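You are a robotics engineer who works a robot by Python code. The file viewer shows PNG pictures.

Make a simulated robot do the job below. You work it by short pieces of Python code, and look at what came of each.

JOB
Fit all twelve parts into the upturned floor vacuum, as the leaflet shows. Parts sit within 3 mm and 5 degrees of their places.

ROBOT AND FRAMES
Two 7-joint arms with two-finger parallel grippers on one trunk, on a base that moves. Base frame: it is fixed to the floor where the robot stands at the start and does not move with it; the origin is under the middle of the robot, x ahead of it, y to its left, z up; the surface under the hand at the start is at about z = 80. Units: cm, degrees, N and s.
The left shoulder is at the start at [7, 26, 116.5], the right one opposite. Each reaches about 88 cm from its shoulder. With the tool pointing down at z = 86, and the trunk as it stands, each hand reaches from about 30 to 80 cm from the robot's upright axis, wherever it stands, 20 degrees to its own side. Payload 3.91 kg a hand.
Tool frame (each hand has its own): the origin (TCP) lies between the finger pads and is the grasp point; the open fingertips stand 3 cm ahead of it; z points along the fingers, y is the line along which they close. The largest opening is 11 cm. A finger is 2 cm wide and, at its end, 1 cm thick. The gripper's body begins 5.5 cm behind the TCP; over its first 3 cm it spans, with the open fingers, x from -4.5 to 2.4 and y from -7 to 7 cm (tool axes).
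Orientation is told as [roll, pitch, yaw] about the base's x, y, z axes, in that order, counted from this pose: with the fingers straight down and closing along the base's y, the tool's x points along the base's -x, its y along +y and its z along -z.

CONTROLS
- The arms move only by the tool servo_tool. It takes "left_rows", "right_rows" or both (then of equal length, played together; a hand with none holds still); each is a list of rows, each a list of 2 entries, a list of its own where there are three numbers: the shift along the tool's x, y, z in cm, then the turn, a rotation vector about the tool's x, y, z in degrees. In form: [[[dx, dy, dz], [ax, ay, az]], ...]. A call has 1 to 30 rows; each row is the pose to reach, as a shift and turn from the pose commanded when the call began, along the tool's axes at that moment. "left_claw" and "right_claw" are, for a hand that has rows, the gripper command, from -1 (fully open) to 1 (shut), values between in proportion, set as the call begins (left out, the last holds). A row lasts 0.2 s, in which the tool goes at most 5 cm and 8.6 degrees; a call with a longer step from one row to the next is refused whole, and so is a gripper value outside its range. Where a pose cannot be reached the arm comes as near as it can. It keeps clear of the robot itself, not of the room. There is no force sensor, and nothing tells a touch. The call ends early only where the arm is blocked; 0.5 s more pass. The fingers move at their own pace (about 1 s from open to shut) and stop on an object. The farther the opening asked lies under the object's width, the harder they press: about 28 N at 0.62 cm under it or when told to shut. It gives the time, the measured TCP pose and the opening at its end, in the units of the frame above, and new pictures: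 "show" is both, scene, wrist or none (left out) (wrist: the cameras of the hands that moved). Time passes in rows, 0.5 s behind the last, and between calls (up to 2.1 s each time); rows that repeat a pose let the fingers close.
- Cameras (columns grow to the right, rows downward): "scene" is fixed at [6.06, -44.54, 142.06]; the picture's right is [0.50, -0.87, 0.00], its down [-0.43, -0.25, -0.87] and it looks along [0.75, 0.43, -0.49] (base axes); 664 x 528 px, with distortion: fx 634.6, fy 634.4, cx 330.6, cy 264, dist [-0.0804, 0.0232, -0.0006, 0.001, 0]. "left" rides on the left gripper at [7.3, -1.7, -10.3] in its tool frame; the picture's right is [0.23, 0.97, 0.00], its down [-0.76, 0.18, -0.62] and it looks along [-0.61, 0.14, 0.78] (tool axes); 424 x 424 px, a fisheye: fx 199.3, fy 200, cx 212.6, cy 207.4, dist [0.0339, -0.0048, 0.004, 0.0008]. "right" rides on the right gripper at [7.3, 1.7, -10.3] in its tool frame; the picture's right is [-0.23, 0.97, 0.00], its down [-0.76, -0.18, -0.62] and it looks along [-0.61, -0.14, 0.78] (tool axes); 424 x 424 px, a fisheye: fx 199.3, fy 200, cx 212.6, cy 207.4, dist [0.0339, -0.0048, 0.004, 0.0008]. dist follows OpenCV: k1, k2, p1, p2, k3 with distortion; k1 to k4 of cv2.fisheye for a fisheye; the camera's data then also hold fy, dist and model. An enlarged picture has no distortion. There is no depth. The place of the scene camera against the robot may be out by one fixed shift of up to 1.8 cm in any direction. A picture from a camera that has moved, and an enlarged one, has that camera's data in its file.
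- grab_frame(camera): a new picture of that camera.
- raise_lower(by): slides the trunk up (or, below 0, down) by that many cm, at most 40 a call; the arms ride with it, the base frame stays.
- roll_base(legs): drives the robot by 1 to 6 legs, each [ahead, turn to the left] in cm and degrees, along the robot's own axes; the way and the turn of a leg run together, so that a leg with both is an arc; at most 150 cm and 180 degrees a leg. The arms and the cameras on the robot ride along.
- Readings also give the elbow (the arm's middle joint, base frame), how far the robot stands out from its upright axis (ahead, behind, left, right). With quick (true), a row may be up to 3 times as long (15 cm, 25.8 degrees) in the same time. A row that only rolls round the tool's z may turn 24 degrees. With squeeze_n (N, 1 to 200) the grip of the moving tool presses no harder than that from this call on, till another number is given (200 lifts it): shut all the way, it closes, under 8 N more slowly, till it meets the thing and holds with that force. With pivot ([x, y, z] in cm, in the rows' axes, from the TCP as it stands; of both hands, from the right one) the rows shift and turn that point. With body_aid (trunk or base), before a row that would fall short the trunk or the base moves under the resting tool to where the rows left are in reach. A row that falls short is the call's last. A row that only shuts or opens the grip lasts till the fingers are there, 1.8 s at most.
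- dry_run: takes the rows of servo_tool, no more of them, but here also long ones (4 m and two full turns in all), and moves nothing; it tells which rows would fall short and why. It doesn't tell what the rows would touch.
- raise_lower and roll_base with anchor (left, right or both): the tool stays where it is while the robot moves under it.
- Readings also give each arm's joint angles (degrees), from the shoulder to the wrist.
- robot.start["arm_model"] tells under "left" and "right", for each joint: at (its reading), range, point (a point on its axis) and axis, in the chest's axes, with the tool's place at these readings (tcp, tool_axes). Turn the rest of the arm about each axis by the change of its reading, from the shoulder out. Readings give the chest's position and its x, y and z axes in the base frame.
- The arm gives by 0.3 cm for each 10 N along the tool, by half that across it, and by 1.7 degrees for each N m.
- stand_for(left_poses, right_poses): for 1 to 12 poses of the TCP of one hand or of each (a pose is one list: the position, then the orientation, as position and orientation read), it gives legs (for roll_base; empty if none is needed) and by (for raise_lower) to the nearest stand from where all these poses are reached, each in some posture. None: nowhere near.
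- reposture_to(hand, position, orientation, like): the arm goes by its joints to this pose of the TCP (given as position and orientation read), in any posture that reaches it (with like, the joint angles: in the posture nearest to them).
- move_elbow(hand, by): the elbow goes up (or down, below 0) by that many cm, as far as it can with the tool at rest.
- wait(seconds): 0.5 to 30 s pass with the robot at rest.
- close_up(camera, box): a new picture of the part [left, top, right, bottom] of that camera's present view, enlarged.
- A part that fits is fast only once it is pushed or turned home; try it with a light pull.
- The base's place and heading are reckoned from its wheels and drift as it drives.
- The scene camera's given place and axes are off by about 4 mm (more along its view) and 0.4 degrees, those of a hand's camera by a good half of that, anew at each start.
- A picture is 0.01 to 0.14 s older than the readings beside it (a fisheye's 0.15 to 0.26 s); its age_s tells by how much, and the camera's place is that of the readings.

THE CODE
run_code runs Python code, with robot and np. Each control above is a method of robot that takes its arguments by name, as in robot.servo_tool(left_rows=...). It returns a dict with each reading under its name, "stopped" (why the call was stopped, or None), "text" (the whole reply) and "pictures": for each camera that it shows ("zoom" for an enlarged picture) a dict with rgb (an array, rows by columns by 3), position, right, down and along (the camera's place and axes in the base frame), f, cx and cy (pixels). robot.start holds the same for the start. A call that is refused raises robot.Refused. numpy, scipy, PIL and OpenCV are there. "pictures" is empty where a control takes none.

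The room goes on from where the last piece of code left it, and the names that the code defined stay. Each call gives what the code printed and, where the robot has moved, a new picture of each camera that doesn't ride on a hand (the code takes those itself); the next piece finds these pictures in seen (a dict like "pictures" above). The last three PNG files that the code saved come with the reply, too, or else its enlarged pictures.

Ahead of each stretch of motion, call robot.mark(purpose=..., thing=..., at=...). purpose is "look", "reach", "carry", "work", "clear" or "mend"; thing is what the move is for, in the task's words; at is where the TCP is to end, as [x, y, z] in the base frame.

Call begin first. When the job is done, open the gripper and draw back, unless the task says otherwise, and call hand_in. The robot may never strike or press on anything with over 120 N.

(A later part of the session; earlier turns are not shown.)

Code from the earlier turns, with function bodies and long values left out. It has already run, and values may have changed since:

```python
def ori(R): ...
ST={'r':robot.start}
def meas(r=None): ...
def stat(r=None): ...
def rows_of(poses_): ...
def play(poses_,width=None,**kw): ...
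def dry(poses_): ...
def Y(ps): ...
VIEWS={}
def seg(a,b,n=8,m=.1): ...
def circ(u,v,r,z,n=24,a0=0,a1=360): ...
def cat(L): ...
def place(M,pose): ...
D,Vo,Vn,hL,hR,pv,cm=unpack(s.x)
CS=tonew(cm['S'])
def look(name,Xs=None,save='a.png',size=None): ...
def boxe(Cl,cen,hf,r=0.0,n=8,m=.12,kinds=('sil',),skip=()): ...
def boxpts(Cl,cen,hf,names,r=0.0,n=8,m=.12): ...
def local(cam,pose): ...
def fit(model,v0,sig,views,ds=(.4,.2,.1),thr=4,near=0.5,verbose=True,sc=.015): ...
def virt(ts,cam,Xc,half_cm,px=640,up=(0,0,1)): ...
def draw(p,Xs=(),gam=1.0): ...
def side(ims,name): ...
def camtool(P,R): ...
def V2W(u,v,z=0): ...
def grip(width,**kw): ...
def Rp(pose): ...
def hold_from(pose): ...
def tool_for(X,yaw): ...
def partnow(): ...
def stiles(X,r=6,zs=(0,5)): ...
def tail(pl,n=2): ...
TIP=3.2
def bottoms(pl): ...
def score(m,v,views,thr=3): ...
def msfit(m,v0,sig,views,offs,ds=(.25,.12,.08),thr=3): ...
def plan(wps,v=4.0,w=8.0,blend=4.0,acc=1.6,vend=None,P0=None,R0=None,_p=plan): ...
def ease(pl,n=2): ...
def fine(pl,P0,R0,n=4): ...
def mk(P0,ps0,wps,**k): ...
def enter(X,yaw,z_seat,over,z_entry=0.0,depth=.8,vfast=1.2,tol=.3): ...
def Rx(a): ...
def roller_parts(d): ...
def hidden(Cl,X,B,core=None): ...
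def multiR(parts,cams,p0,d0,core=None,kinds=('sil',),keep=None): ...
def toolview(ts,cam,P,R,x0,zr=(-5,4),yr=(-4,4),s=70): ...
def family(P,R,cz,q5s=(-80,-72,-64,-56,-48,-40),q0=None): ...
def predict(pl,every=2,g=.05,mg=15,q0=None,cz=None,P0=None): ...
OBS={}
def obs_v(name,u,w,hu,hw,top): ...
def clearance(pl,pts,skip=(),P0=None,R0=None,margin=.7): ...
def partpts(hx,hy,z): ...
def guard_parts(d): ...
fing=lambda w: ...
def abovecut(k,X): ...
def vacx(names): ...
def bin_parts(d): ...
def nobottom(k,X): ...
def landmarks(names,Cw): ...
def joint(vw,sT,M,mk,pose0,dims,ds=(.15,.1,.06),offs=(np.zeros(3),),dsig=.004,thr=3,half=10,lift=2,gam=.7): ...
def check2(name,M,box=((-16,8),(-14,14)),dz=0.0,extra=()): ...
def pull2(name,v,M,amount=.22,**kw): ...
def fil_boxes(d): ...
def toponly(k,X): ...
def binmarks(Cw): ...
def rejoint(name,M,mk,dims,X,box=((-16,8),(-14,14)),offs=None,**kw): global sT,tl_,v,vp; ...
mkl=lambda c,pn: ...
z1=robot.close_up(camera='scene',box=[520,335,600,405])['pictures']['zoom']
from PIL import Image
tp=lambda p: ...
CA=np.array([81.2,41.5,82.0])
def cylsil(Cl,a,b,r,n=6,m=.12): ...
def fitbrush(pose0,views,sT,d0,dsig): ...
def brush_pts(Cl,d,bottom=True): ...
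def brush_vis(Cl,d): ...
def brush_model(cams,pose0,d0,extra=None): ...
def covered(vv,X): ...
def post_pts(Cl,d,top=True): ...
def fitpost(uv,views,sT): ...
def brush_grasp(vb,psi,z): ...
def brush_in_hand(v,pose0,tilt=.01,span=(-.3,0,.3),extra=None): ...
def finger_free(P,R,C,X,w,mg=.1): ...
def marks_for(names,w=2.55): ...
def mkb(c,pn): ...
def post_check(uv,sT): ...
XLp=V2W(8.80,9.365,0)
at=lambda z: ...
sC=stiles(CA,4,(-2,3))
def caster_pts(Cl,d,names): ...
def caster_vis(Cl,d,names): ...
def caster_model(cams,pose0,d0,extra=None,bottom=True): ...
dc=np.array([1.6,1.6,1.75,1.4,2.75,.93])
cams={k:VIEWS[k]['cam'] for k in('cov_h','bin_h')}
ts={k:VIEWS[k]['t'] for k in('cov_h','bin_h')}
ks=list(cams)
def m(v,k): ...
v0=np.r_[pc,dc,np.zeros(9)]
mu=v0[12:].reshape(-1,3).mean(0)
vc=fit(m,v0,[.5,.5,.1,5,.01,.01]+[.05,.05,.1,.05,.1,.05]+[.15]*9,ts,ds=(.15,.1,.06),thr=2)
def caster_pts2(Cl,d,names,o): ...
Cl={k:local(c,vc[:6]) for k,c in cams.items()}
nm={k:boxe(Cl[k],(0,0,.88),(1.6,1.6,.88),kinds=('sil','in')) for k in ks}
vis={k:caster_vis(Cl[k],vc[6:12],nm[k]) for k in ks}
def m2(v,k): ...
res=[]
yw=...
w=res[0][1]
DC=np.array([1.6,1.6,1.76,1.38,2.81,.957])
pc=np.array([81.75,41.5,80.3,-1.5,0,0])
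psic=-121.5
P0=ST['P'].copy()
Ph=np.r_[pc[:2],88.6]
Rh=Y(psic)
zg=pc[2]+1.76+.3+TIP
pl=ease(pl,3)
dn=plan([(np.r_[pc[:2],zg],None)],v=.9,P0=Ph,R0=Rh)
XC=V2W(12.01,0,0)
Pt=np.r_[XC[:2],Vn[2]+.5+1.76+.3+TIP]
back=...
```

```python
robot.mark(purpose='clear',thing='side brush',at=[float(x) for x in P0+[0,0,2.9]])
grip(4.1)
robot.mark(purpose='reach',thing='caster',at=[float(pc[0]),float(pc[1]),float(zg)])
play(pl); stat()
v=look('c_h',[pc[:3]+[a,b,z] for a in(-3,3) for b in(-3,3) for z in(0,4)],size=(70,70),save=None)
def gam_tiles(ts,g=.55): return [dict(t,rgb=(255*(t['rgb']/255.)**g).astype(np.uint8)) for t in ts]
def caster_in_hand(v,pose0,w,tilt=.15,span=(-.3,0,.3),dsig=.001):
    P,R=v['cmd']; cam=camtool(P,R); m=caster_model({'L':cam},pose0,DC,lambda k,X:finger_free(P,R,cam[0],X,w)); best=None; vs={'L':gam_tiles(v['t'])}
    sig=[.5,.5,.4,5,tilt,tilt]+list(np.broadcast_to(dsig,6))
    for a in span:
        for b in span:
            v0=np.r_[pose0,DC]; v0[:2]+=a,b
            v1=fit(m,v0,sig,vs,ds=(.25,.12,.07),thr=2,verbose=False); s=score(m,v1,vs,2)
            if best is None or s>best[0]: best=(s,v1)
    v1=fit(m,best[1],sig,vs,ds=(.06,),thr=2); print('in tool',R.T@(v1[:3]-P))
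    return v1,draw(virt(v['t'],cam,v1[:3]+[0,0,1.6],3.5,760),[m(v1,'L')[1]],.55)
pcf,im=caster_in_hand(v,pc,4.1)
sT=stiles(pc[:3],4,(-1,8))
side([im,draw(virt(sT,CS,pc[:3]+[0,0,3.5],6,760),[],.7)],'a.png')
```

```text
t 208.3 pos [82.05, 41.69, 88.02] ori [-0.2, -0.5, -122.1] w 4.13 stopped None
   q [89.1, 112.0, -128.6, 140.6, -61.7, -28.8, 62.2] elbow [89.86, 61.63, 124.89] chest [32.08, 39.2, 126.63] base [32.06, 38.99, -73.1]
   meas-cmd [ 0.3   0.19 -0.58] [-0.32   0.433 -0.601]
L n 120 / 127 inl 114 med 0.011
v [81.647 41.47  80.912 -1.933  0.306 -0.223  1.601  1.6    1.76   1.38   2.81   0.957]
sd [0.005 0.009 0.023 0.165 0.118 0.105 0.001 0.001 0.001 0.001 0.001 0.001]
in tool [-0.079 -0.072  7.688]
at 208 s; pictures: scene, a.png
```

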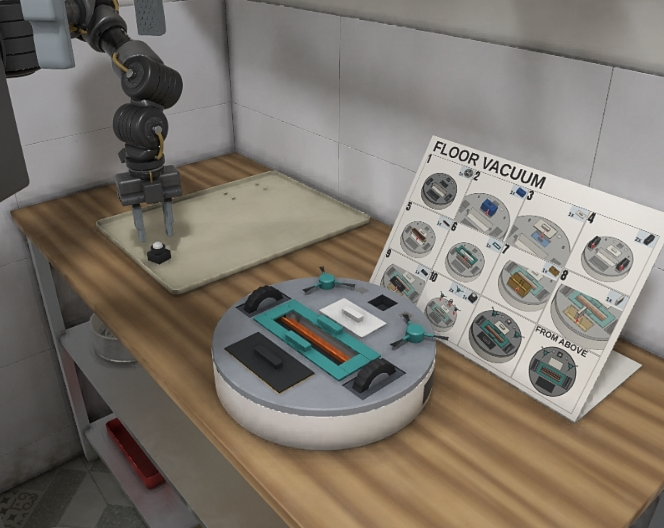

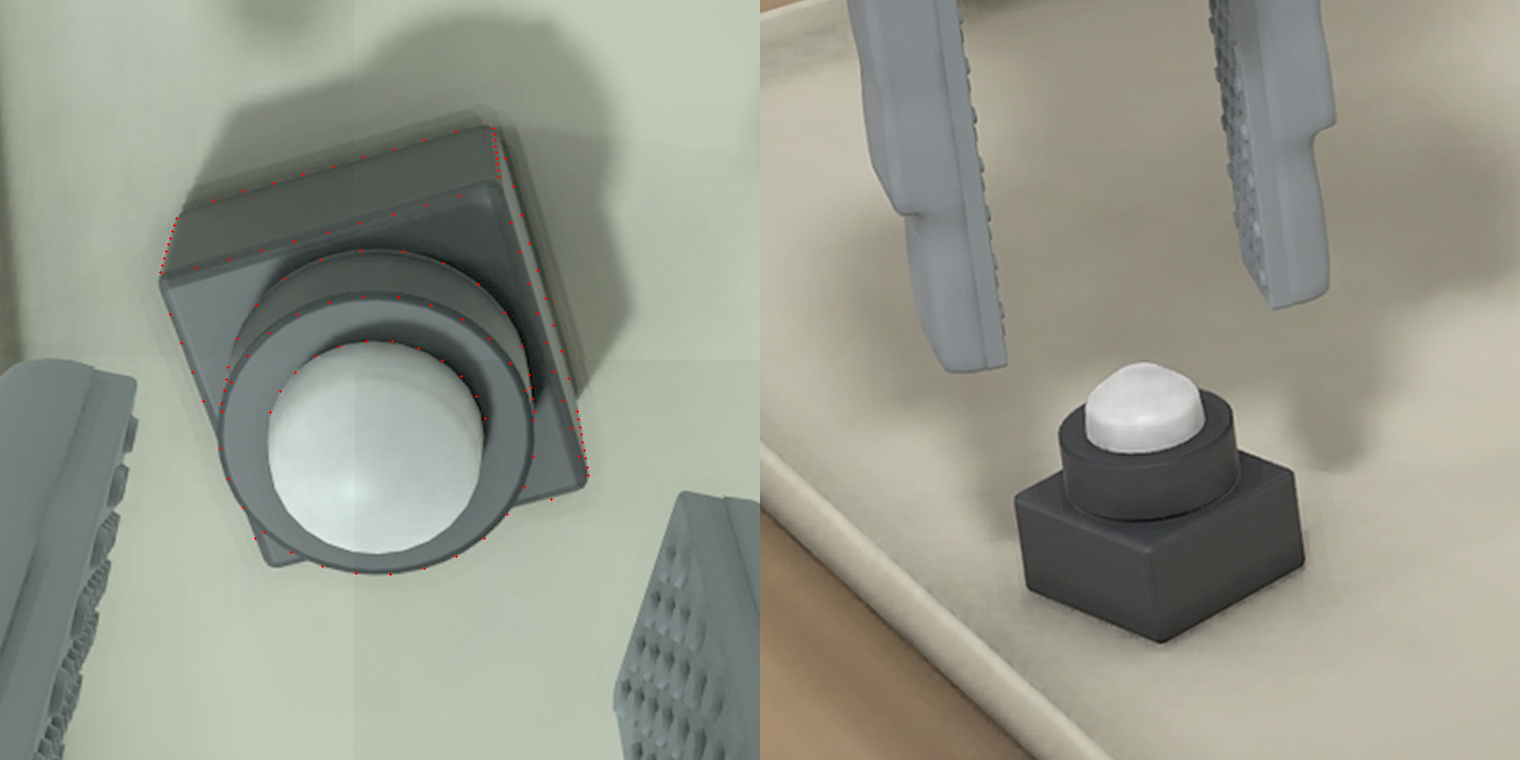

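```python
print([j['range'] for j in robot.start['arm_model']['left']['joints']] if 'joints' in robot.start['arm_model']['left'] else robot.start['arm_model']['left'])
Pg=np.array([81.73,41.58,86.1])
robot.mark(purpose='reach',thing='caster',at=[float(x) for x in Pg])
play(tail(plan([(Pg,Y(psic))],v=.8))); stat()
v=look('c_g',[pc[:3]+[a,b,z] for a in(-3,3) for b in(-3,3) for z in(0,4)],size=(70,70),save=None)
p0=pcf[:6].copy(); p0[4:]=0; p0[2]=80.33-(ST['r']['left_position'][2]-ST['P'][2])
pcf,im=caster_in_hand(v,p0,4.1)
sT=stiles(pc[:3],4,(-1,6))
side([im,draw(virt(sT,CS,pc[:3]+[0,0,2.5],5,760),[],.7)],'a.png')
```

```text
{'at': [134.67, 41.95, -124.87, 98.13, -83.65, 30.97, 137.84], 'range': [[-66.0, 170.0], [-23.0, 147.0], [-147.0, 147.0], [2.0, 144.0], [-84.0, 84.0], [-115.0, 115.0], [-172.0, 172.0]], 'point': [[6.98, 18.76, 0.01], [6.98, 26.0, 0.01], [12.99, 33.58, 5.95], [29.45, 49.4, 19.74], [47.88, 34.97, 19.13], [50.84, 37.65, 12.49], [50.84, 37.65, 6.99]], 'axis': [[0.0, -1.0, -0.0002], [-0.7031, -0.0001, 0.7111], [-0.5289, -0.6684, -0.523], [0.3051, 0.4254, -0.8521], [-0.6355, -0.5754, -0.5148], [-0.6711, 0.7413, -0.0001], [-0.0002, -0.0001, 1.0]], 'slides': [False, False, False, False, False, False, False], 'tcp': [50.84, 37.65, -6.51], 'tool_axes': [[-1.0, 0.0001, -0.0002], [0.0001, 1.0, 0.0001], [0.0002, 0.0001, -1.0]]}
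t 209.7 pos [82.13, 41.55, 85.7] ori [-0.3, -0.5, -121.4] w 4.13 stopped None
   q [84.7, 107.7, -133.7, 136.9, -50.7, -31.5, 58.5] elbow [91.56, 59.84, 125.44] chest [32.11, 39.17, 126.65] base [32.06, 38.99, -73.1]
   meas-cmd [ 0.4  -0.03 -0.4 ] [-0.27   0.517  0.099]
L n 106 / 115 inl 101 med 0.010
v [81.666 41.515 80.874 -2.495  0.083 -0.21   1.601  1.6    1.76   1.379  2.81   0.957]
sd [0.005 0.011 0.025 0.168 0.12  0.106 0.001 0.001 0.001 0.001 0.001 0.001]
in tool [-0.089 -0.021  5.226]
at 210 s; pictures: scene, a.png
```

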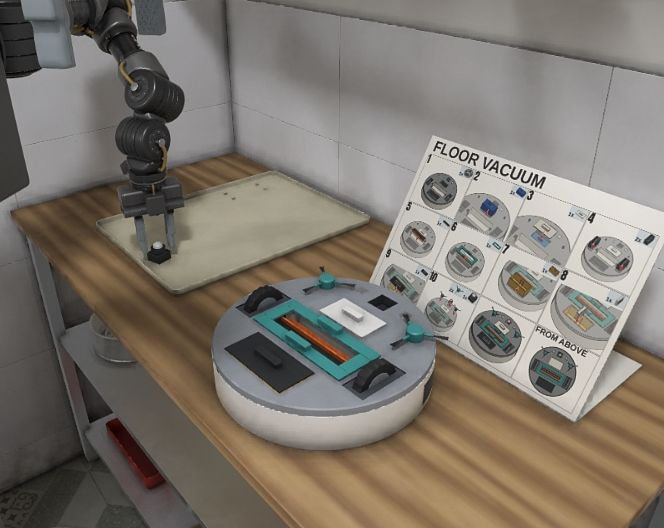

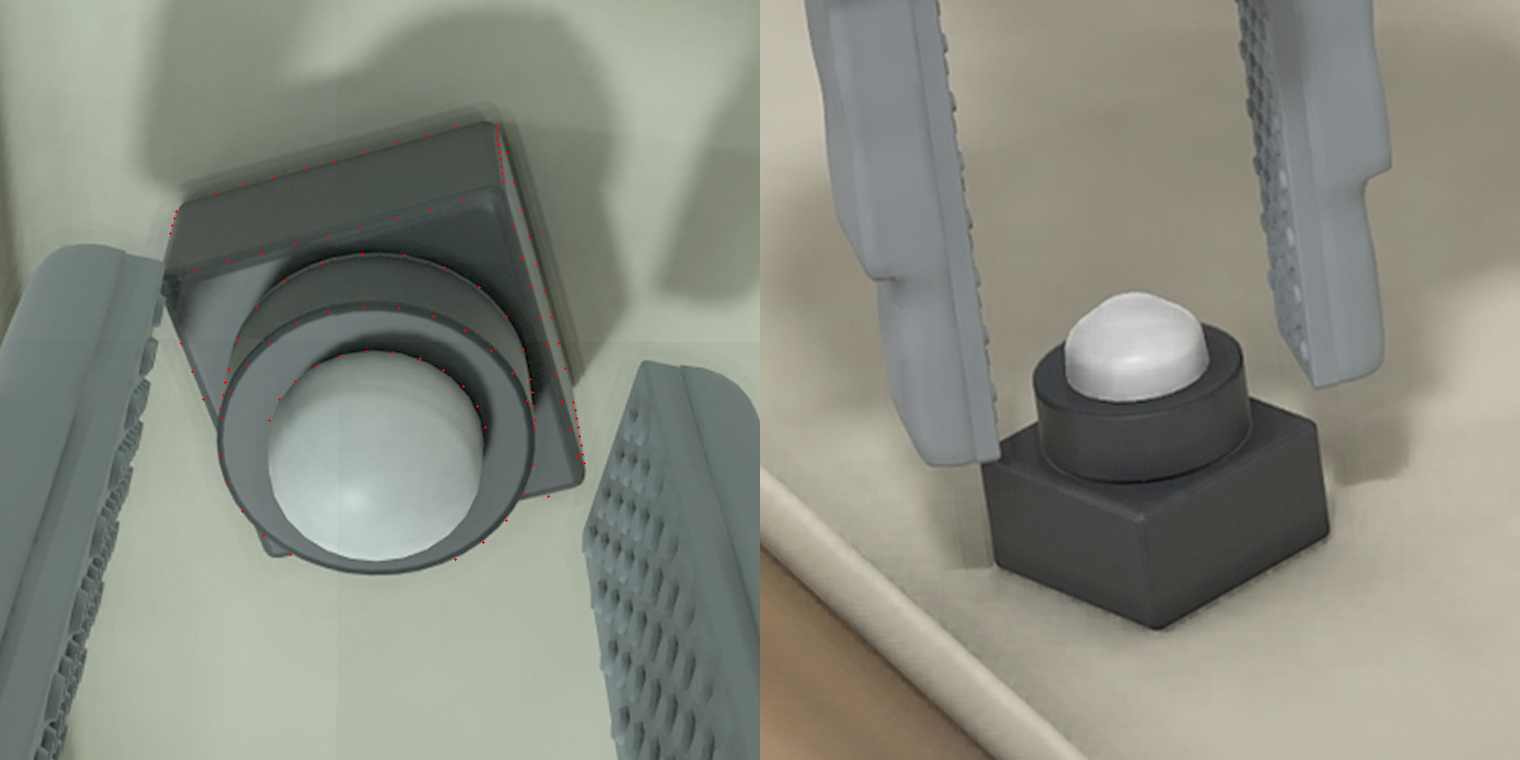

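```python
gS=gam_tiles(sT); mS=caster_model({'S':CS},pc,DC)
vS=msfit(mS,np.r_[pc,DC],[.5,.5,.1,5,.01,.01]+[.001]*6,{'S':gS},[np.array([a,b,0]) for a in(-.3,0,.3) for b in(-.3,0,.3)],thr=2)
P,R=v['cmd']; dP=vS[:3]-pcf[:3]; print(dP,ST['r']['left_position']-P)
F=np.array([P+dP+R@[x,s*y,TIP] for x in(-1,0,1) for s in(1,-1) for y in(4.13/2,4.13/2+1.05)])
Pm,Rm=meas(ST['r']); F2=np.array([Pm+Rm@[x,s*y,TIP] for x in(-1,0,1) for s in(1,-1) for y in(4.13/2,4.13/2+1.05)])
draw(virt(sT,CS,pc[:3]+[0,0,2.5],4,1100),[mS(vS,'S')[1],F,F2],.6).save('a.png')
```

```text
S n 108 / 119 inl 89 med 0.008
v [81.624 41.366 80.306 -1.617 -0.    -0.001  1.6    1.6    1.76   1.38   2.81   0.957]
sd [0.071 0.081 0.057 0.351 0.01  0.01  0.001 0.001 0.001 0.001 0.001 0.001]
[-0.042 -0.149 -0.568] [ 0.4  -0.03 -0.4 ]
at 210 s; pictures: a.png
```

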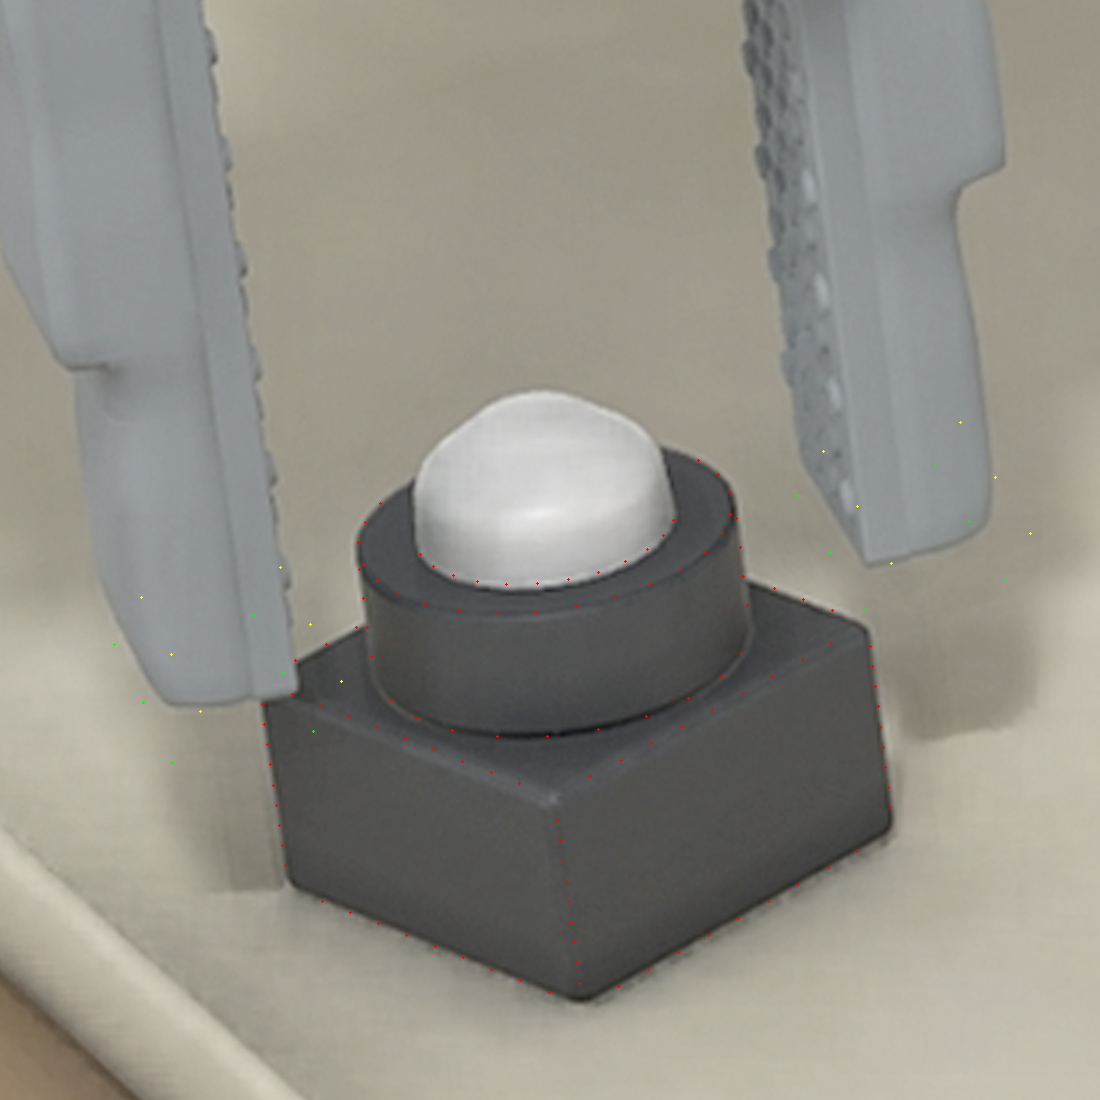

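```python
Pg=ST['P']+ST['R']@[-.13,-.02,.22]
robot.mark(purpose='reach',thing='caster',at=[float(x) for x in Pg])
play(plan([(Pg,None)],v=.4)); grip(0); stat()
v=look('c_c',[pc[:3]+[a,b,z] for a in(-3,3) for b in(-3,3) for z in(0,4)],size=(70,70),save=None)
p0=pcf[:6].copy(); p0[4:]=0
pcf,im=caster_in_hand(v,p0,2.75,span=(-.1,.1))
sT=stiles(pc[:3],4,(-1,6))
side([im,draw(virt(sT,CS,pc[:3]+[0,0,2.5],4,760),[],.6)],'a.png')
```

```text
t 210.9 pos [81.78, 41.47, 85.51] ori [-0.2, -0.5, -121.4] w 2.64 stopped None
   q [82.8, 106.6, -133.4, 136.8, -48.8, -32.0, 58.5] elbow [91.96, 58.99, 125.72] chest [32.09, 39.17, 126.62] base [32.06, 38.99, -73.1]
   meas-cmd [ 0.135 -0.01  -0.37 ] [-0.322  0.431  0.099]
L n 79 / 83 inl 71 med 0.014
v [81.656 41.558 80.8   -5.045  0.205 -0.144  1.6    1.6    1.76   1.38   2.81   0.957]
sd [0.008 0.014 0.03  0.305 0.134 0.13  0.001 0.001 0.001 0.001 0.001 0.001]
in tool [ 0.073 -0.032  5.08 ]
at 211 s; pictures: scene, a.png
```

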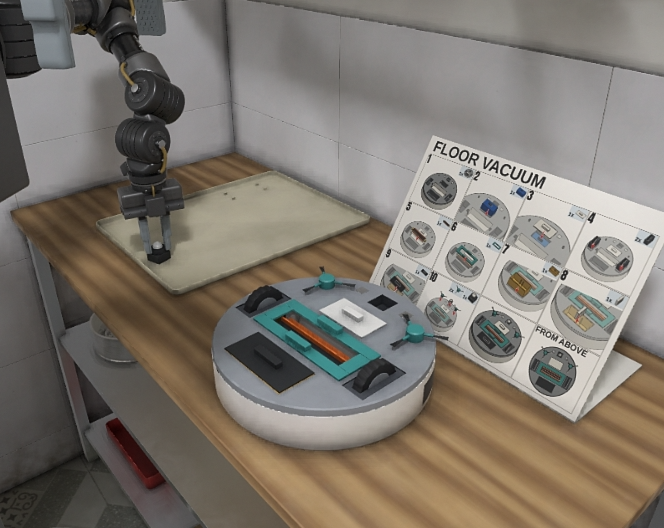

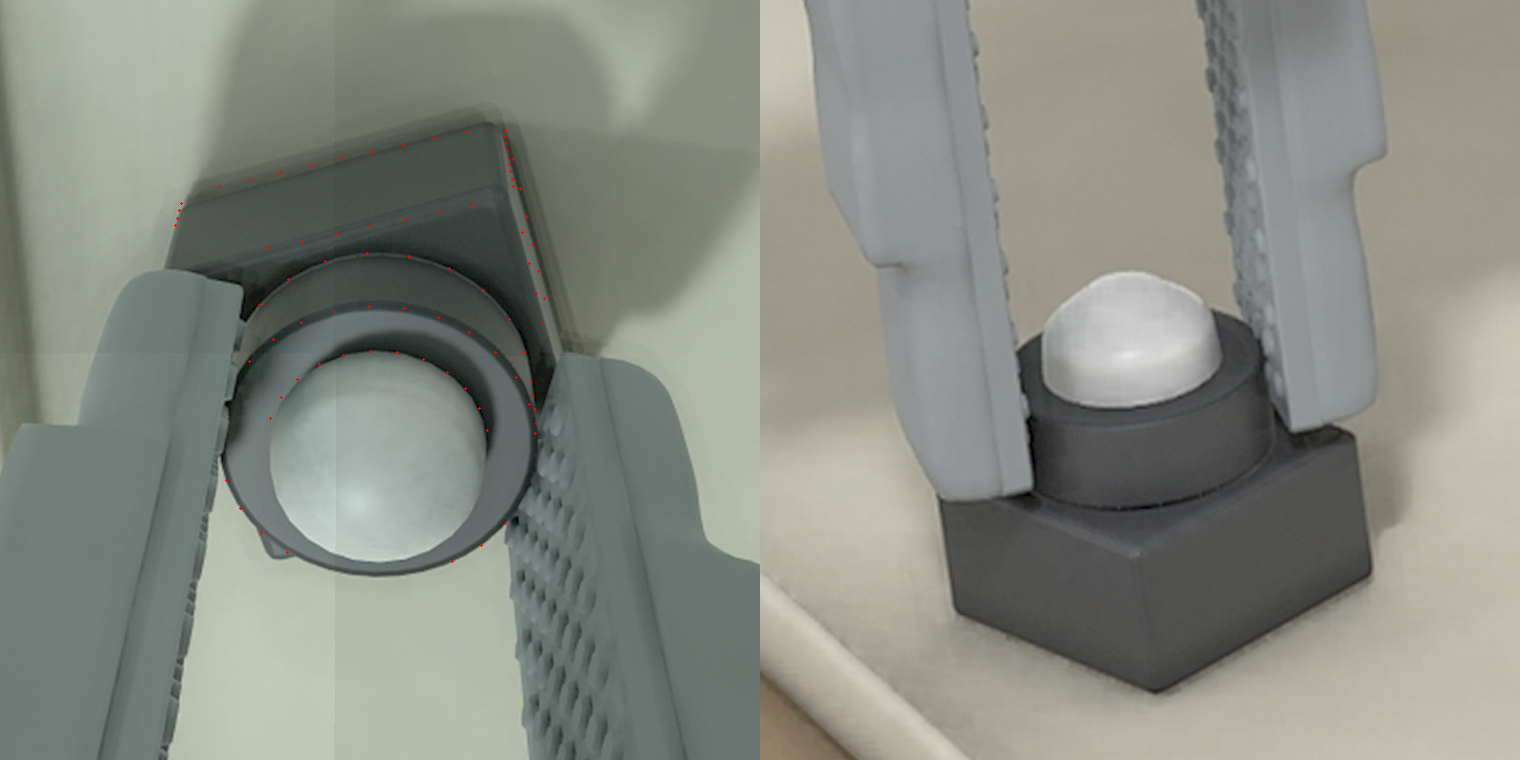

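```python
P,R=v['cmd']; cam=camtool(P,R)
def stretch(im,lo=1,hi=70):
    a=np.array(im).astype(float); g=a.mean(2); l,h=np.percentile(g[g>0],[lo,hi]); return Image.fromarray(np.clip((a-l)/(h-l)*255,0,255).astype(np.uint8))
vv=VIEWS['c_h']
side([stretch(draw(virt(vv['t'],camtool(*vv['cmd']),np.array([81.65,41.5,82.5]),2.8,900),[],.7),.5,45),stretch(draw(virt(v['t'],cam,pcf[:3]+[0,0,1.6],2.8,900),[],.7),.5,55)],'a.png')
```

```text
at 211 s; pictures: a.png
```

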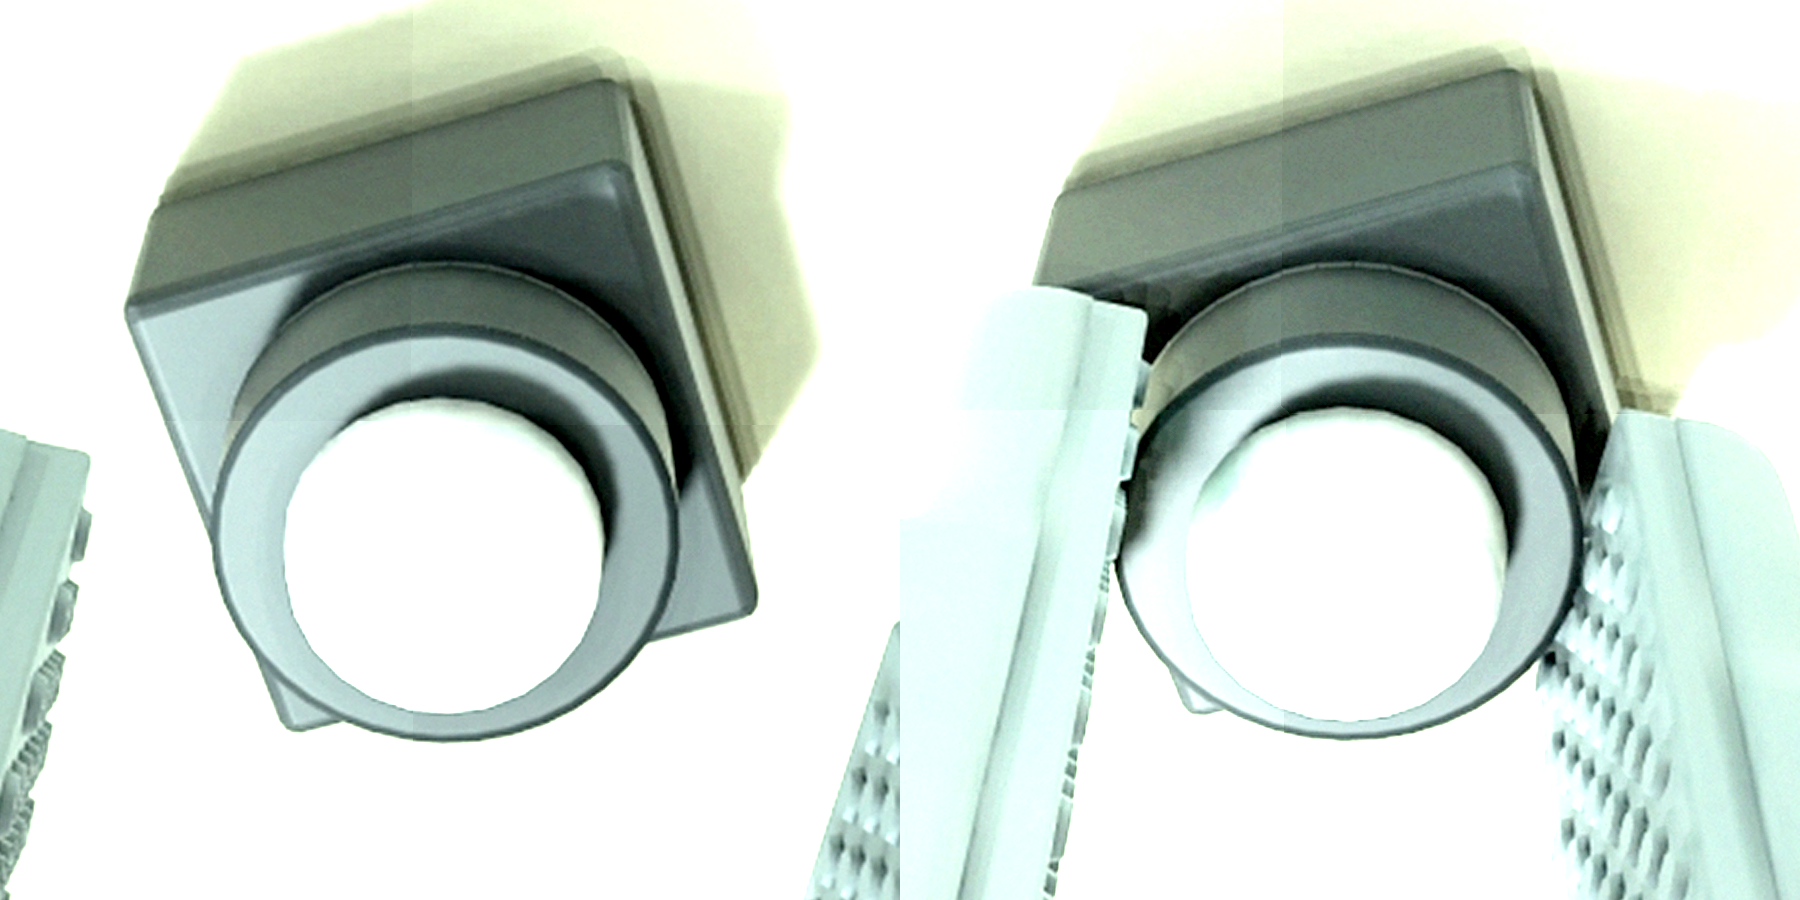

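```python
def caster_pts(Cl,d,names):
    hx,hy,hb,rc,hc,rb=d[:6]
    az=np.degrees(np.arctan2(Cl[1],Cl[0])); el=np.degrees(np.arctan2(Cl[2]-2.5,np.hypot(*Cl[:2])))
    L=boxpts(Cl,(0,0,hb/2),(hx,hy,hb/2),names,r=.08,n=14,m=.08)
    L+=circ(0,0,rc-.012,hc-.03,24,az+95,az+265)+circ(0,0,rc-.01,hb+.02,12,az-60,az+60)
    if el<50: L+=cylsil(Cl,(0,0,hb+.05),(0,0,hc-.05),rc,6)
    L+=circ(0,0,rb,hc,12,az-75,az+75)
    return cat(L)
def clean_edges(Cl,d):
    cen=np.array([0,0,d[2]/2]); hf=np.array([d[0],d[1],d[2]/2]); out=[]
    for n in boxe(Cl,cen,hf):
        ok=True
        for s_,a_ in((n[0],n[1]),(n[2],n[3])):
            i='xyz'.index(a_); sg=1 if s_=='+' else -1; g=(sg*(Cl[i]-cen[i])-hf[i])/np.linalg.norm(Cl)
            if 0<g<.17: ok=False
        if ok: out.append(n)
    return out
def caster_model(cams,pose0,d0,extra=None,drop=None):
    Cl={k:local(c,pose0) for k,c in cams.items()}; nm={}; vis={}
    for k in cams:
        nm[k]=[n for n in clean_edges(Cl[k],d0) if not(drop and drop(k,n))]
        vis[k]=caster_vis(Cl[k],d0,nm[k])
        if extra: vis[k]&=extra(k,place(caster_pts(Cl[k],d0,nm[k]),pose0)[0])
    def m(v,k,cam=None):
        cam=cams[k] if cam is None else cam
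        X,T=caster_pts(Cl[k],v[6:12],nm[k]); return (cam,)+place((X[vis[k]],T[vis[k]]),v[:6])
    return m
pc=np.array([81.624,41.366,80.306,-1.6,0,0])
cams={k:VIEWS[k]['cam'] for k in('cov_h','bin_h')}; ts={k:VIEWS[k]['t'] for k in('cov_h','bin_h','c_h','c_g')}
tools={}
for k in('c_h','c_g'):
    Pm,Rm=meas(VIEWS[k]['r']); tools[k]=(Pm,Rm); cams[k]=camtool(Pm,Rm)
cams['S']=CS; ts['S']=sC; ks=list(cams)
m0=caster_model(cams,pc,DC,lambda k,X:finger_free(*tools[k],cams[k][0],X,4.1) if k in tools else np.ones(len(X),bool))
def m(v,k):
    i=ks.index(k); return m0(v,k,(cams[k][0]+v[12+3*i:15+3*i],cams[k][1]))
v0=np.r_[pc,DC,np.zeros(15)]
for i,k in enumerate(ks):
    best=None
    for a in(-.4,-.2,0,.2):
        for b in(-.3,0,.3):
            def m1(w,kk):
                vv=v0.copy(); vv[12+3*i:15+3*i]=w[:3]; vv[3]=w[3]; return m(vv,kk)
            w=fit(m1,[a,b,0,-1.5],[.3,.3,.15,3],{k:ts[k]},ds=(.15,.08),thr=2,verbose=False); s=score(m1,w,{k:ts[k]},2)
            if best is None or s>best[0]: best=(s,w)
    v0[12+3*i:15+3*i]=best[1][:3]; print(k,best)
vc=fit(m,v0,[.5,.5,.1,5,.2,.2]+[.05,.05,.1,.05,.1,.05]+[.3,.3,.12]*5,ts,ds=(.1,.06,.05),thr=2)
o=Image.new('RGB',(1800,1200))
for i,k in enumerate(ks): o.paste(draw(virt(ts[k],m(vc,k)[0],vc[:3]+[0,0,1.7],2.8,600),[m(vc,k)[1]],.55),((i%3)*600,(i//3)*600))
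o.save('a.png')
```

```text
cov_h (np.int64(85), array([-0.136, -0.167, -0.   , -2.   ]))
bin_h (np.int64(49), array([-0.569, -0.223, -0.193, -0.462]))
c_h (np.int64(73), array([-0.256, -0.248, -0.001, -2.237]))
c_g (np.int64(56), array([-0.382, -0.074, -0.099, -1.947]))
S (np.int64(106), array([ 0.163,  0.182, -0.121, -1.731]))
cov_h n 94 / 100 inl 92 med 0.004
bin_h n 80 / 86 inl 57 med 0.007
c_h n 79 / 80 inl 76 med 0.002
c_g n 59 / 59 inl 57 med 0.002
S n 111 / 111 inl 109 med 0.005
v [81.591 41.357 80.277 -1.948  0.057 -0.117  1.605  1.597  1.762  1.394  2.79   0.943 -0.164 -0.184 -0.014 -0.454 -0.22  -0.085 -0.287 -0.246  0.002 -0.413
 -0.074 -0.101  0.154  0.197 -0.174]
sd [0.131 0.132 0.062 0.116 0.074 0.082 0.004 0.004 0.007 0.004 0.008 0.004 0.134 0.131 0.051 0.142 0.133 0.058 0.131 0.136 0.052 0.131 0.136 0.052 0.18  0.184
 0.088]
at 211 s; pictures: a.png
```

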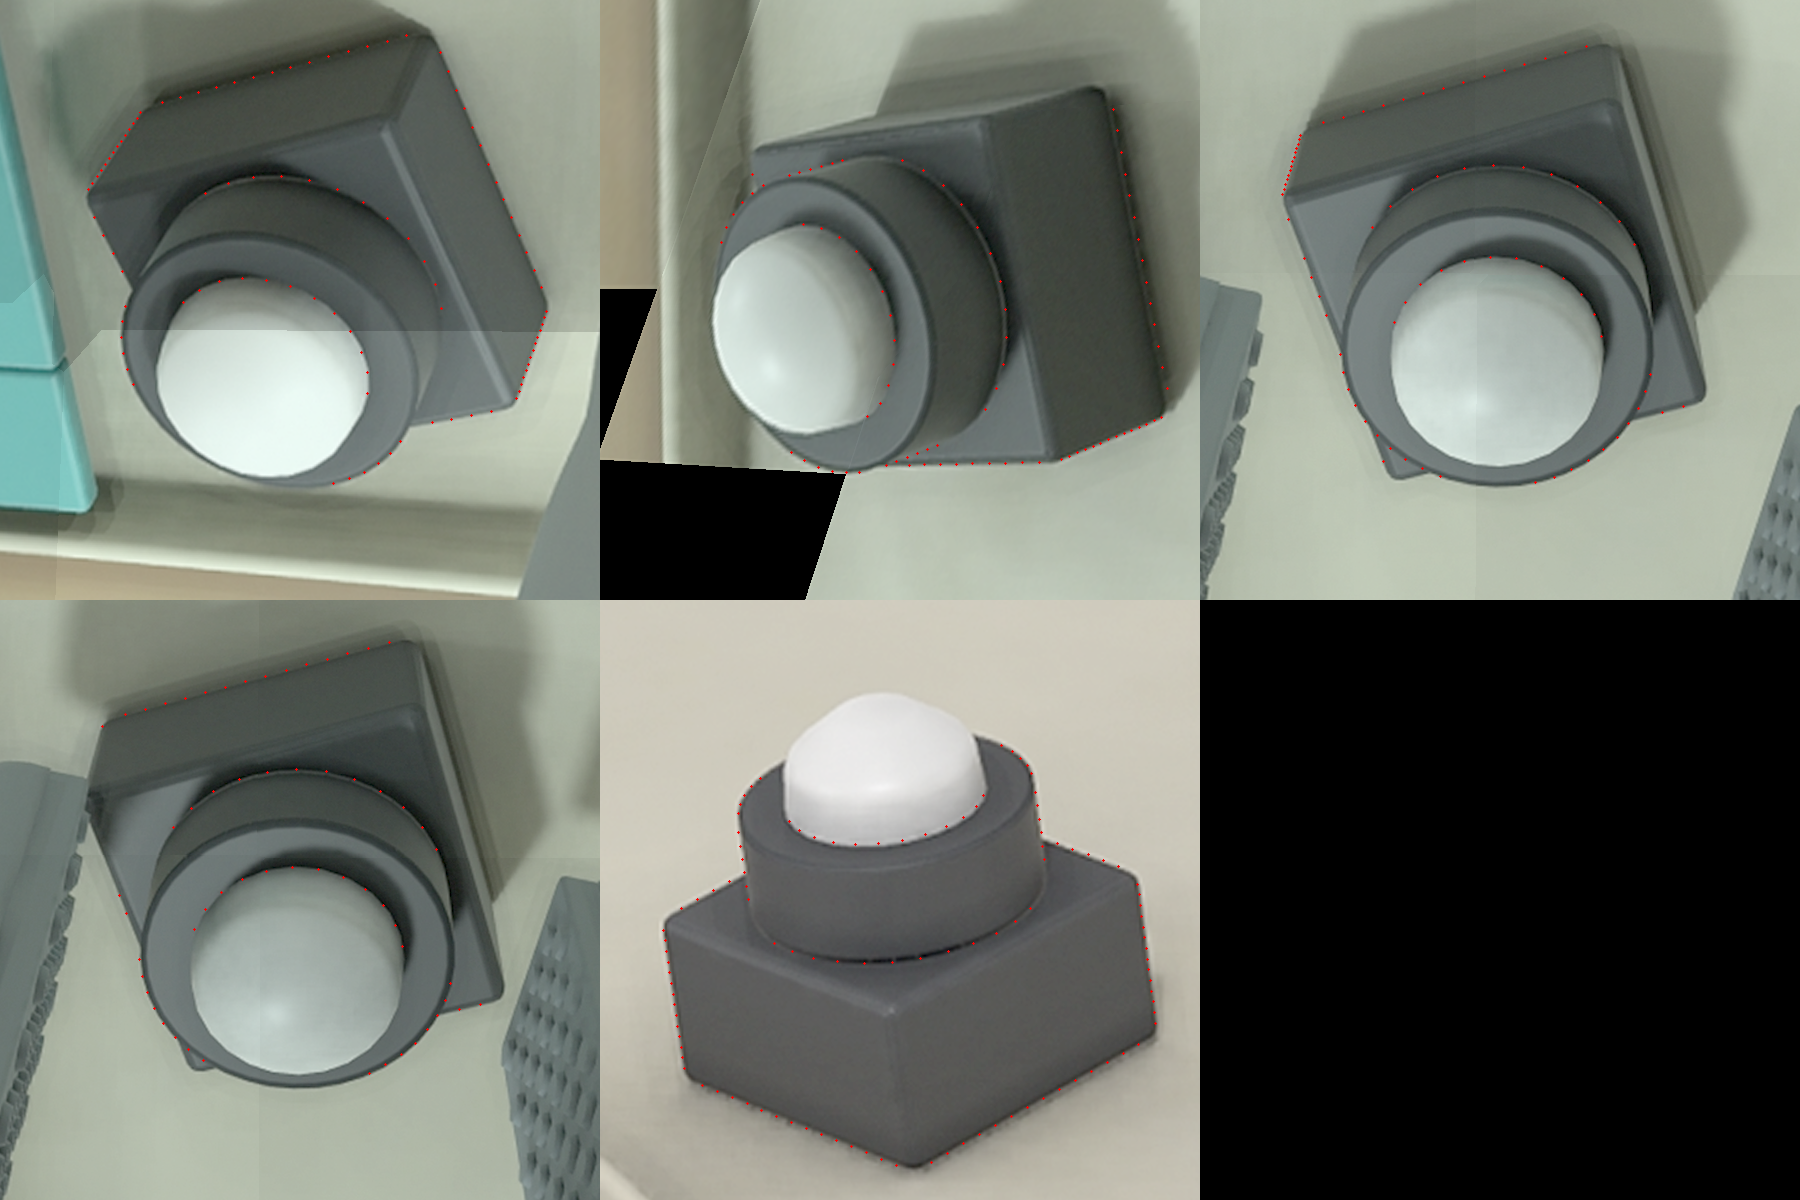

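```python
DC=np.array([1.6,1.6,1.762,1.394,2.79,.943])
def gam_tiles(ts,g=1): return ts
p0=np.array([81.68,41.56,80.78,-2.05,0,0])
pcf,im=caster_in_hand(v,p0,2.75,span=(-.08,0,.08))
mS=caster_model({'S':CS},vc[:6],DC,lambda k,X:finger_free(v['cmd'][0]+vc[:3]-pcf[:3],v['cmd'][1],CS[0],X,2.75))
vS=fit(mS,np.r_[pc,DC],[.3,.3,.05,3,.01,.01]+[.001]*6,{'S':sT},ds=(.1,.06),thr=2)
im.save('b.png')
ph=pcf[:6].copy(); ph[4:]=0
ok=abs(ph[3]+2.05)<1.5
if ok:
    hold_from(ph)
    XC=V2W(12.01,0,.6); Pt,Rt=tool_for(XC,Vn[3]); print(Pt,ori(Rt)); P0=ST['P'].copy()
    pl=ease(plan([(P0+[0,0,2.3],None,1.5),(np.array([88.5,28,91]),Y(-127)),(np.array([88.5,15,93.6]),Y(-133)),(Pt+[2.6,6,2.3],Rt),(Pt+[0,0,1.5],None,2),(Pt,None,1)],blend=4),3)
    predict(pl,3); clearance(pl,partpts(1.6,1.6,0),skip=('caster',)); dry(pl+[(Pt-[0,0,3.1],Rt)])
```

```text
L n 55 / 56 inl 55 med 0.003
v [81.645 41.516 80.732 -1.836  0.068 -0.183  1.6    1.6    1.762  1.394  2.79   0.943]
sd [0.009 0.011 0.024 0.334 0.118 0.133 0.001 0.001 0.001 0.001 0.001 0.001]
in tool [ 0.031 -0.019  5.148]
S n 76 / 76 inl 73 med 0.005
v [81.539 41.347 80.338 -1.696  0.    -0.     1.6    1.6    1.762  1.394  2.79   0.943]
sd [0.051 0.057 0.041 0.316 0.01  0.01  0.001 0.001 0.001 0.001 0.001 0.001]
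[81.165 -7.273 92.839] [   0.       0.    -136.684]
0 [82. 41. 87.] [  82.  107. -129.  139.  -53.  -32.   62.] elb ex 68.0 z 125.9 clr 21.6 e 0.01
3 [86. 34. 90.] [  84.   98. -115.  136.  -67.  -21.   72.] elb ex 72.6 z 125.6 clr 18.1 e 0.02
6 [88. 23. 92.] [  90.   83. -109.  124.  -74.  -11.   73.] elb ex 78.0 z 125.6 clr 14.6 e 0.01
9 [87. 11. 94.] [  93.   66. -108.  111.  -75.   -4.   74.] elb ex 81.0 z 126.7 clr 12.1 e 0.01
12 [84.  0. 95.] [  95.   48. -109.   95.  -74.    2.   73.] elb ex 80.5 z 127.8 clr 11.3 e 0.01
15 [82. -6. 94.] [  94.   37. -111.   81.  -72.    6.   71.] elb ex 78.4 z 127.8 clr 12.5 e 0.00
18 [81. -7. 93.] [  93.   35. -112.   78.  -70.    6.   71.] elb ex 77.9 z 127.0 clr 13.5 e 0.00
20 [81. -7. 93.] [  93.   35. -112.   78.  -70.    6.   71.] elb ex 77.9 z 127.1 clr 13.4 e 0.00
clear {'vac': 0.3, 'armL': 0.9}
22 rows: every row is in reach
at 211 s; pictures: scene, b.png
```

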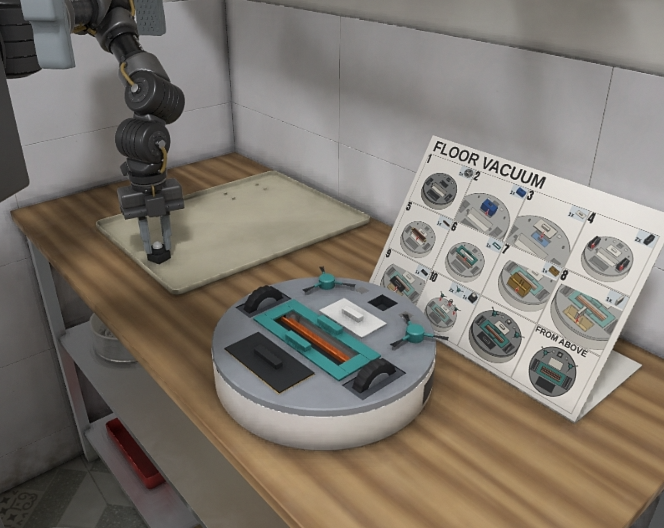

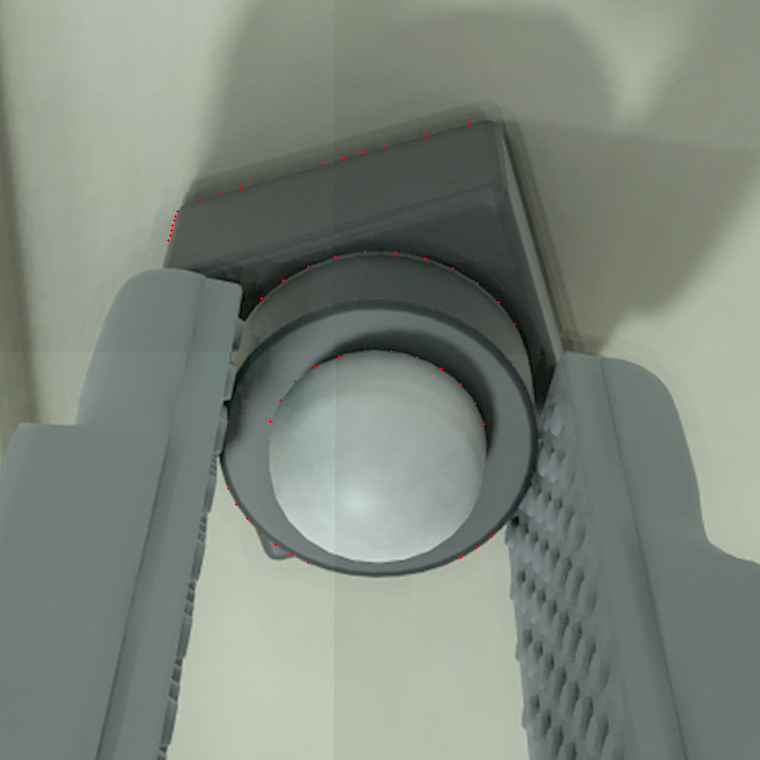

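```python
pl=ease(plan([(P0+[0,0,2.3],None,1.5),(np.array([88.5,28,91.2]),Y(-127)),(np.array([89,15,94.2]),Y(-133)),(Pt+[2.8,6,2.7],Rt),(Pt+[0,0,1.7],None,2),(Pt,None,1)],blend=4),3)
predict(pl,0); clearance(pl,partpts(1.6,1.6,0),skip=('caster',))
r=robot.dry_run(left_rows=rows_of(pl+[(Pt-[0,0,3.1],Rt)])); print(r['text'])
if 'every row is in reach' in r['text']:
    robot.mark(purpose='carry',thing='caster',at=[float(x) for x in Pt])
    play(pl); stat()
    v=look('c_p',[V2W(u,w) for u in np.linspace(-6,16,4) for w in np.linspace(-12,14,4)],size=(75,75),save=None)
    sT=stiles(XC,4,(-2,5))
    side([draw(virt(v['t'],v['cam'],XC,14,800),[],.7),draw(virt(sT,CS,XC+[0,0,1],4,800),[],.6)],'a.png')
```

```text
11 [85.  3. 95.] [  95.   53. -108.  100.  -75.    0.   74.] elb ex 81.0 z 127.7 clr 11.1 e 0.01
20 [81. -7. 93.] [  93.   35. -112.   78.  -70.    6.   71.] elb ex 77.9 z 127.1 clr 13.4 e 0.00
clear {'vac': 0.3, 'armL': 1.4}
every row is in reach
t 215.2 pos [81.26, -7.27, 92.63] ori [0.0, -0.4, -136.9] w 2.64 stopped None
   q [92.5, 35.4, -111.8, 78.6, -69.9, 6.1, 70.1] elbow [87.37, 14.64, 126.88] chest [32.12, 39.2, 126.67] base [32.06, 38.99, -73.1]
   meas-cmd [ 0.095  0.003 -0.209] [-0.274  0.292 -0.216]
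at 215 s; pictures: scene, a.png
```

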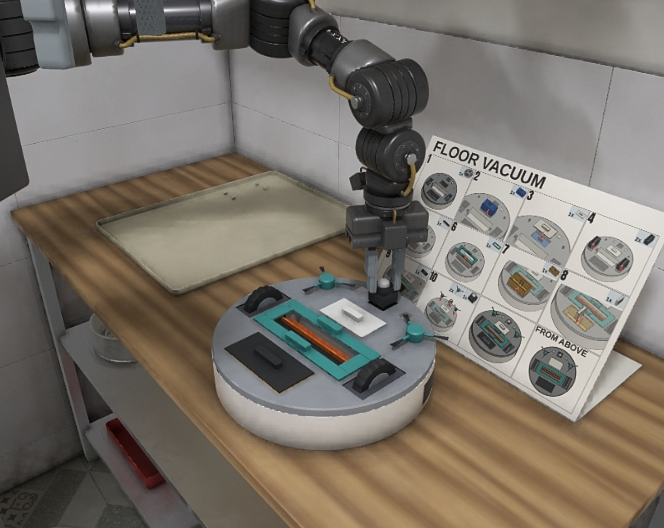

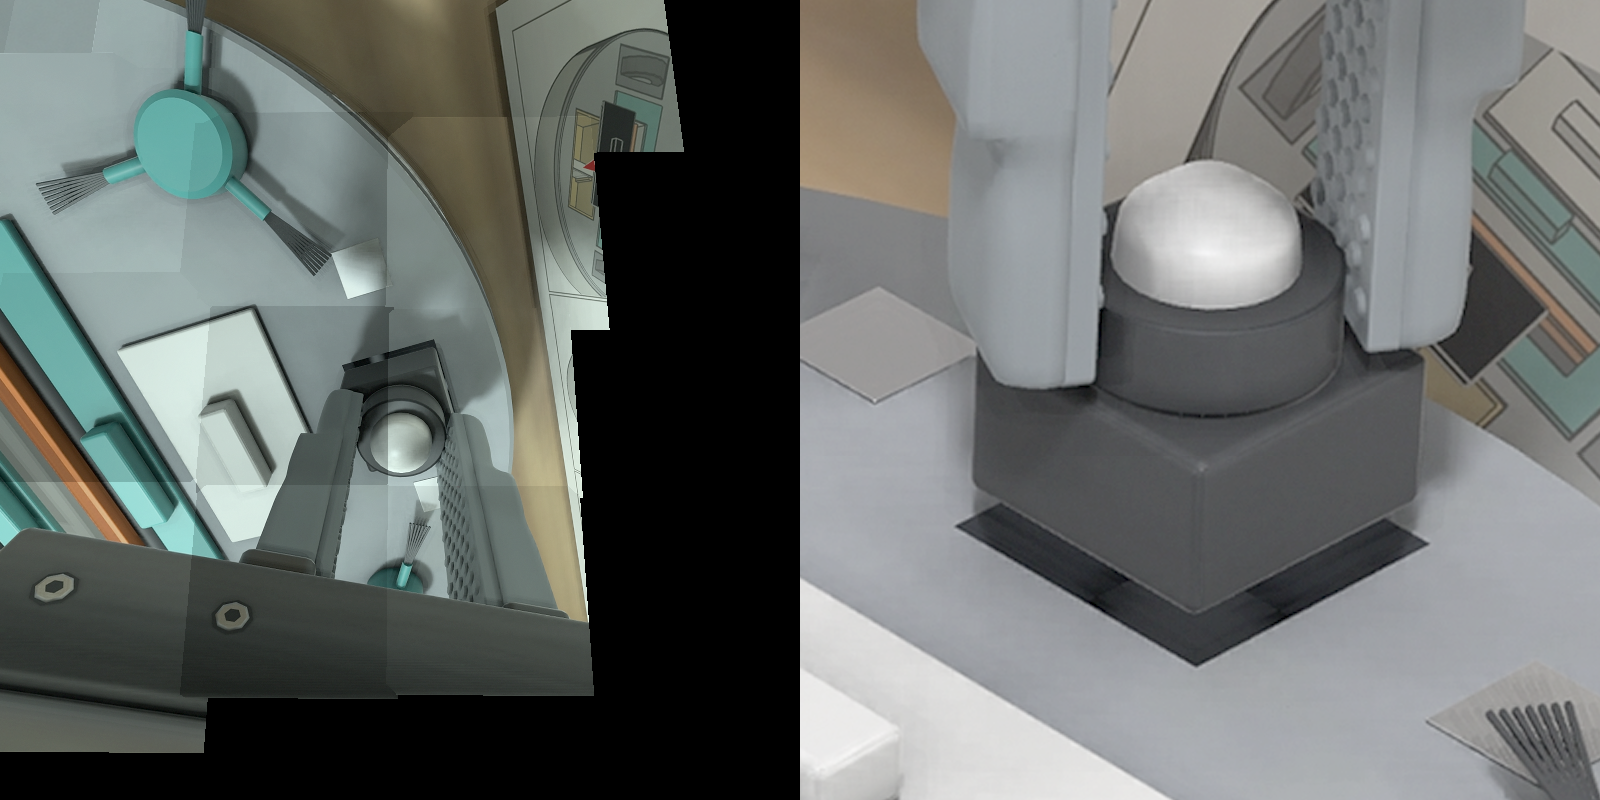

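```python
def mkc(c,pn):
    P,R=ST['P'],ST['R']
    return caster_model(c,pn,DC,lambda k,X:finger_free(P,R,c[k][0],X,2.75))
P,R=ST['P'],ST['R']; C=camtool(P,R)[0]
M1=marks_for(['guard','wl','cov','pads'],2.75)
# drop what the caster hides, add the pocket's free edge
Xw=place(M1,Vn)[0]; pn=partnow(); B=[((0,0,1.4),(1.8,1.8,1.6),0,0,np.eye(3))]
k=~hidden(local((C,None),pn),(Xw-pn[:3])@Rp(pn),B)
pe=seg((D[9]-D[10],D[11],0),(D[9]+D[10],D[11],0),12)
MC=cat([(M1[0][k],M1[1][k]),pe])
vp,tl_=joint(v,sT,MC,lambda c:mkc(c,pn),pn,DC,offs=[np.array([a,b,z]) for a in(-.12,0,.12) for b in(-.12,0,.12) for z in(-.15,)],dsig=.001,thr=2,half=5,lift=1.3,gam=.55)
# the pocket's near rim in the same scene picture
Mr=cat([seg((-D[10],-D[11],0),(-D[10],D[11],0),14),seg((-D[10],-D[11],0),(D[10],-D[11],0),14),seg((-D[10],D[11],0),(-D[10]+.55,D[11],0),4,.2),seg((D[10],-D[11],0),(D[10],-D[11]+.55,0),4,.2)])
mr=lambda w,k:(CS,)+place(Mr,np.r_[V2W(w[0],w[1],0),Vn[3]+w[2]])
fit(mr,[12.01,0,0],[.2,.2,2],{'S':sT},ds=(.1,.05),thr=2)
```

```text
M n 215 / 320 inl 184 med 0.011
L n 56 / 56 inl 56 med 0.005
S n 78 / 78 inl 77 med 0.004
v [ 81.198  -7.211  87.53  -17.325   0.045  -0.118   1.601   1.601   1.762   1.394   2.79    0.943   0.109  -0.197   0.12    0.225   0.415   0.126]
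sd [0.008 0.005 0.004 0.236 0.133 0.156 0.001 0.001 0.001 0.001 0.001 0.001 0.013 0.014 0.013 0.037 0.045 0.024]
vision-cmd [ 0.035  0.026 -0.185] [ 0.036  0.461 -0.159]
in vac [12.025  0.033  0.439] yaw-vac -0.3045209319193134 tilt [ 0.045 -0.118] in tool [0.052 0.003 5.124] was [ 0.031 -0.019  5.148]
S n 36 / 36 inl 36 med 0.002
v [11.995 -0.015 -0.012]
sd [0.006 0.005 0.238]
at 215 s; pictures: a.png
```

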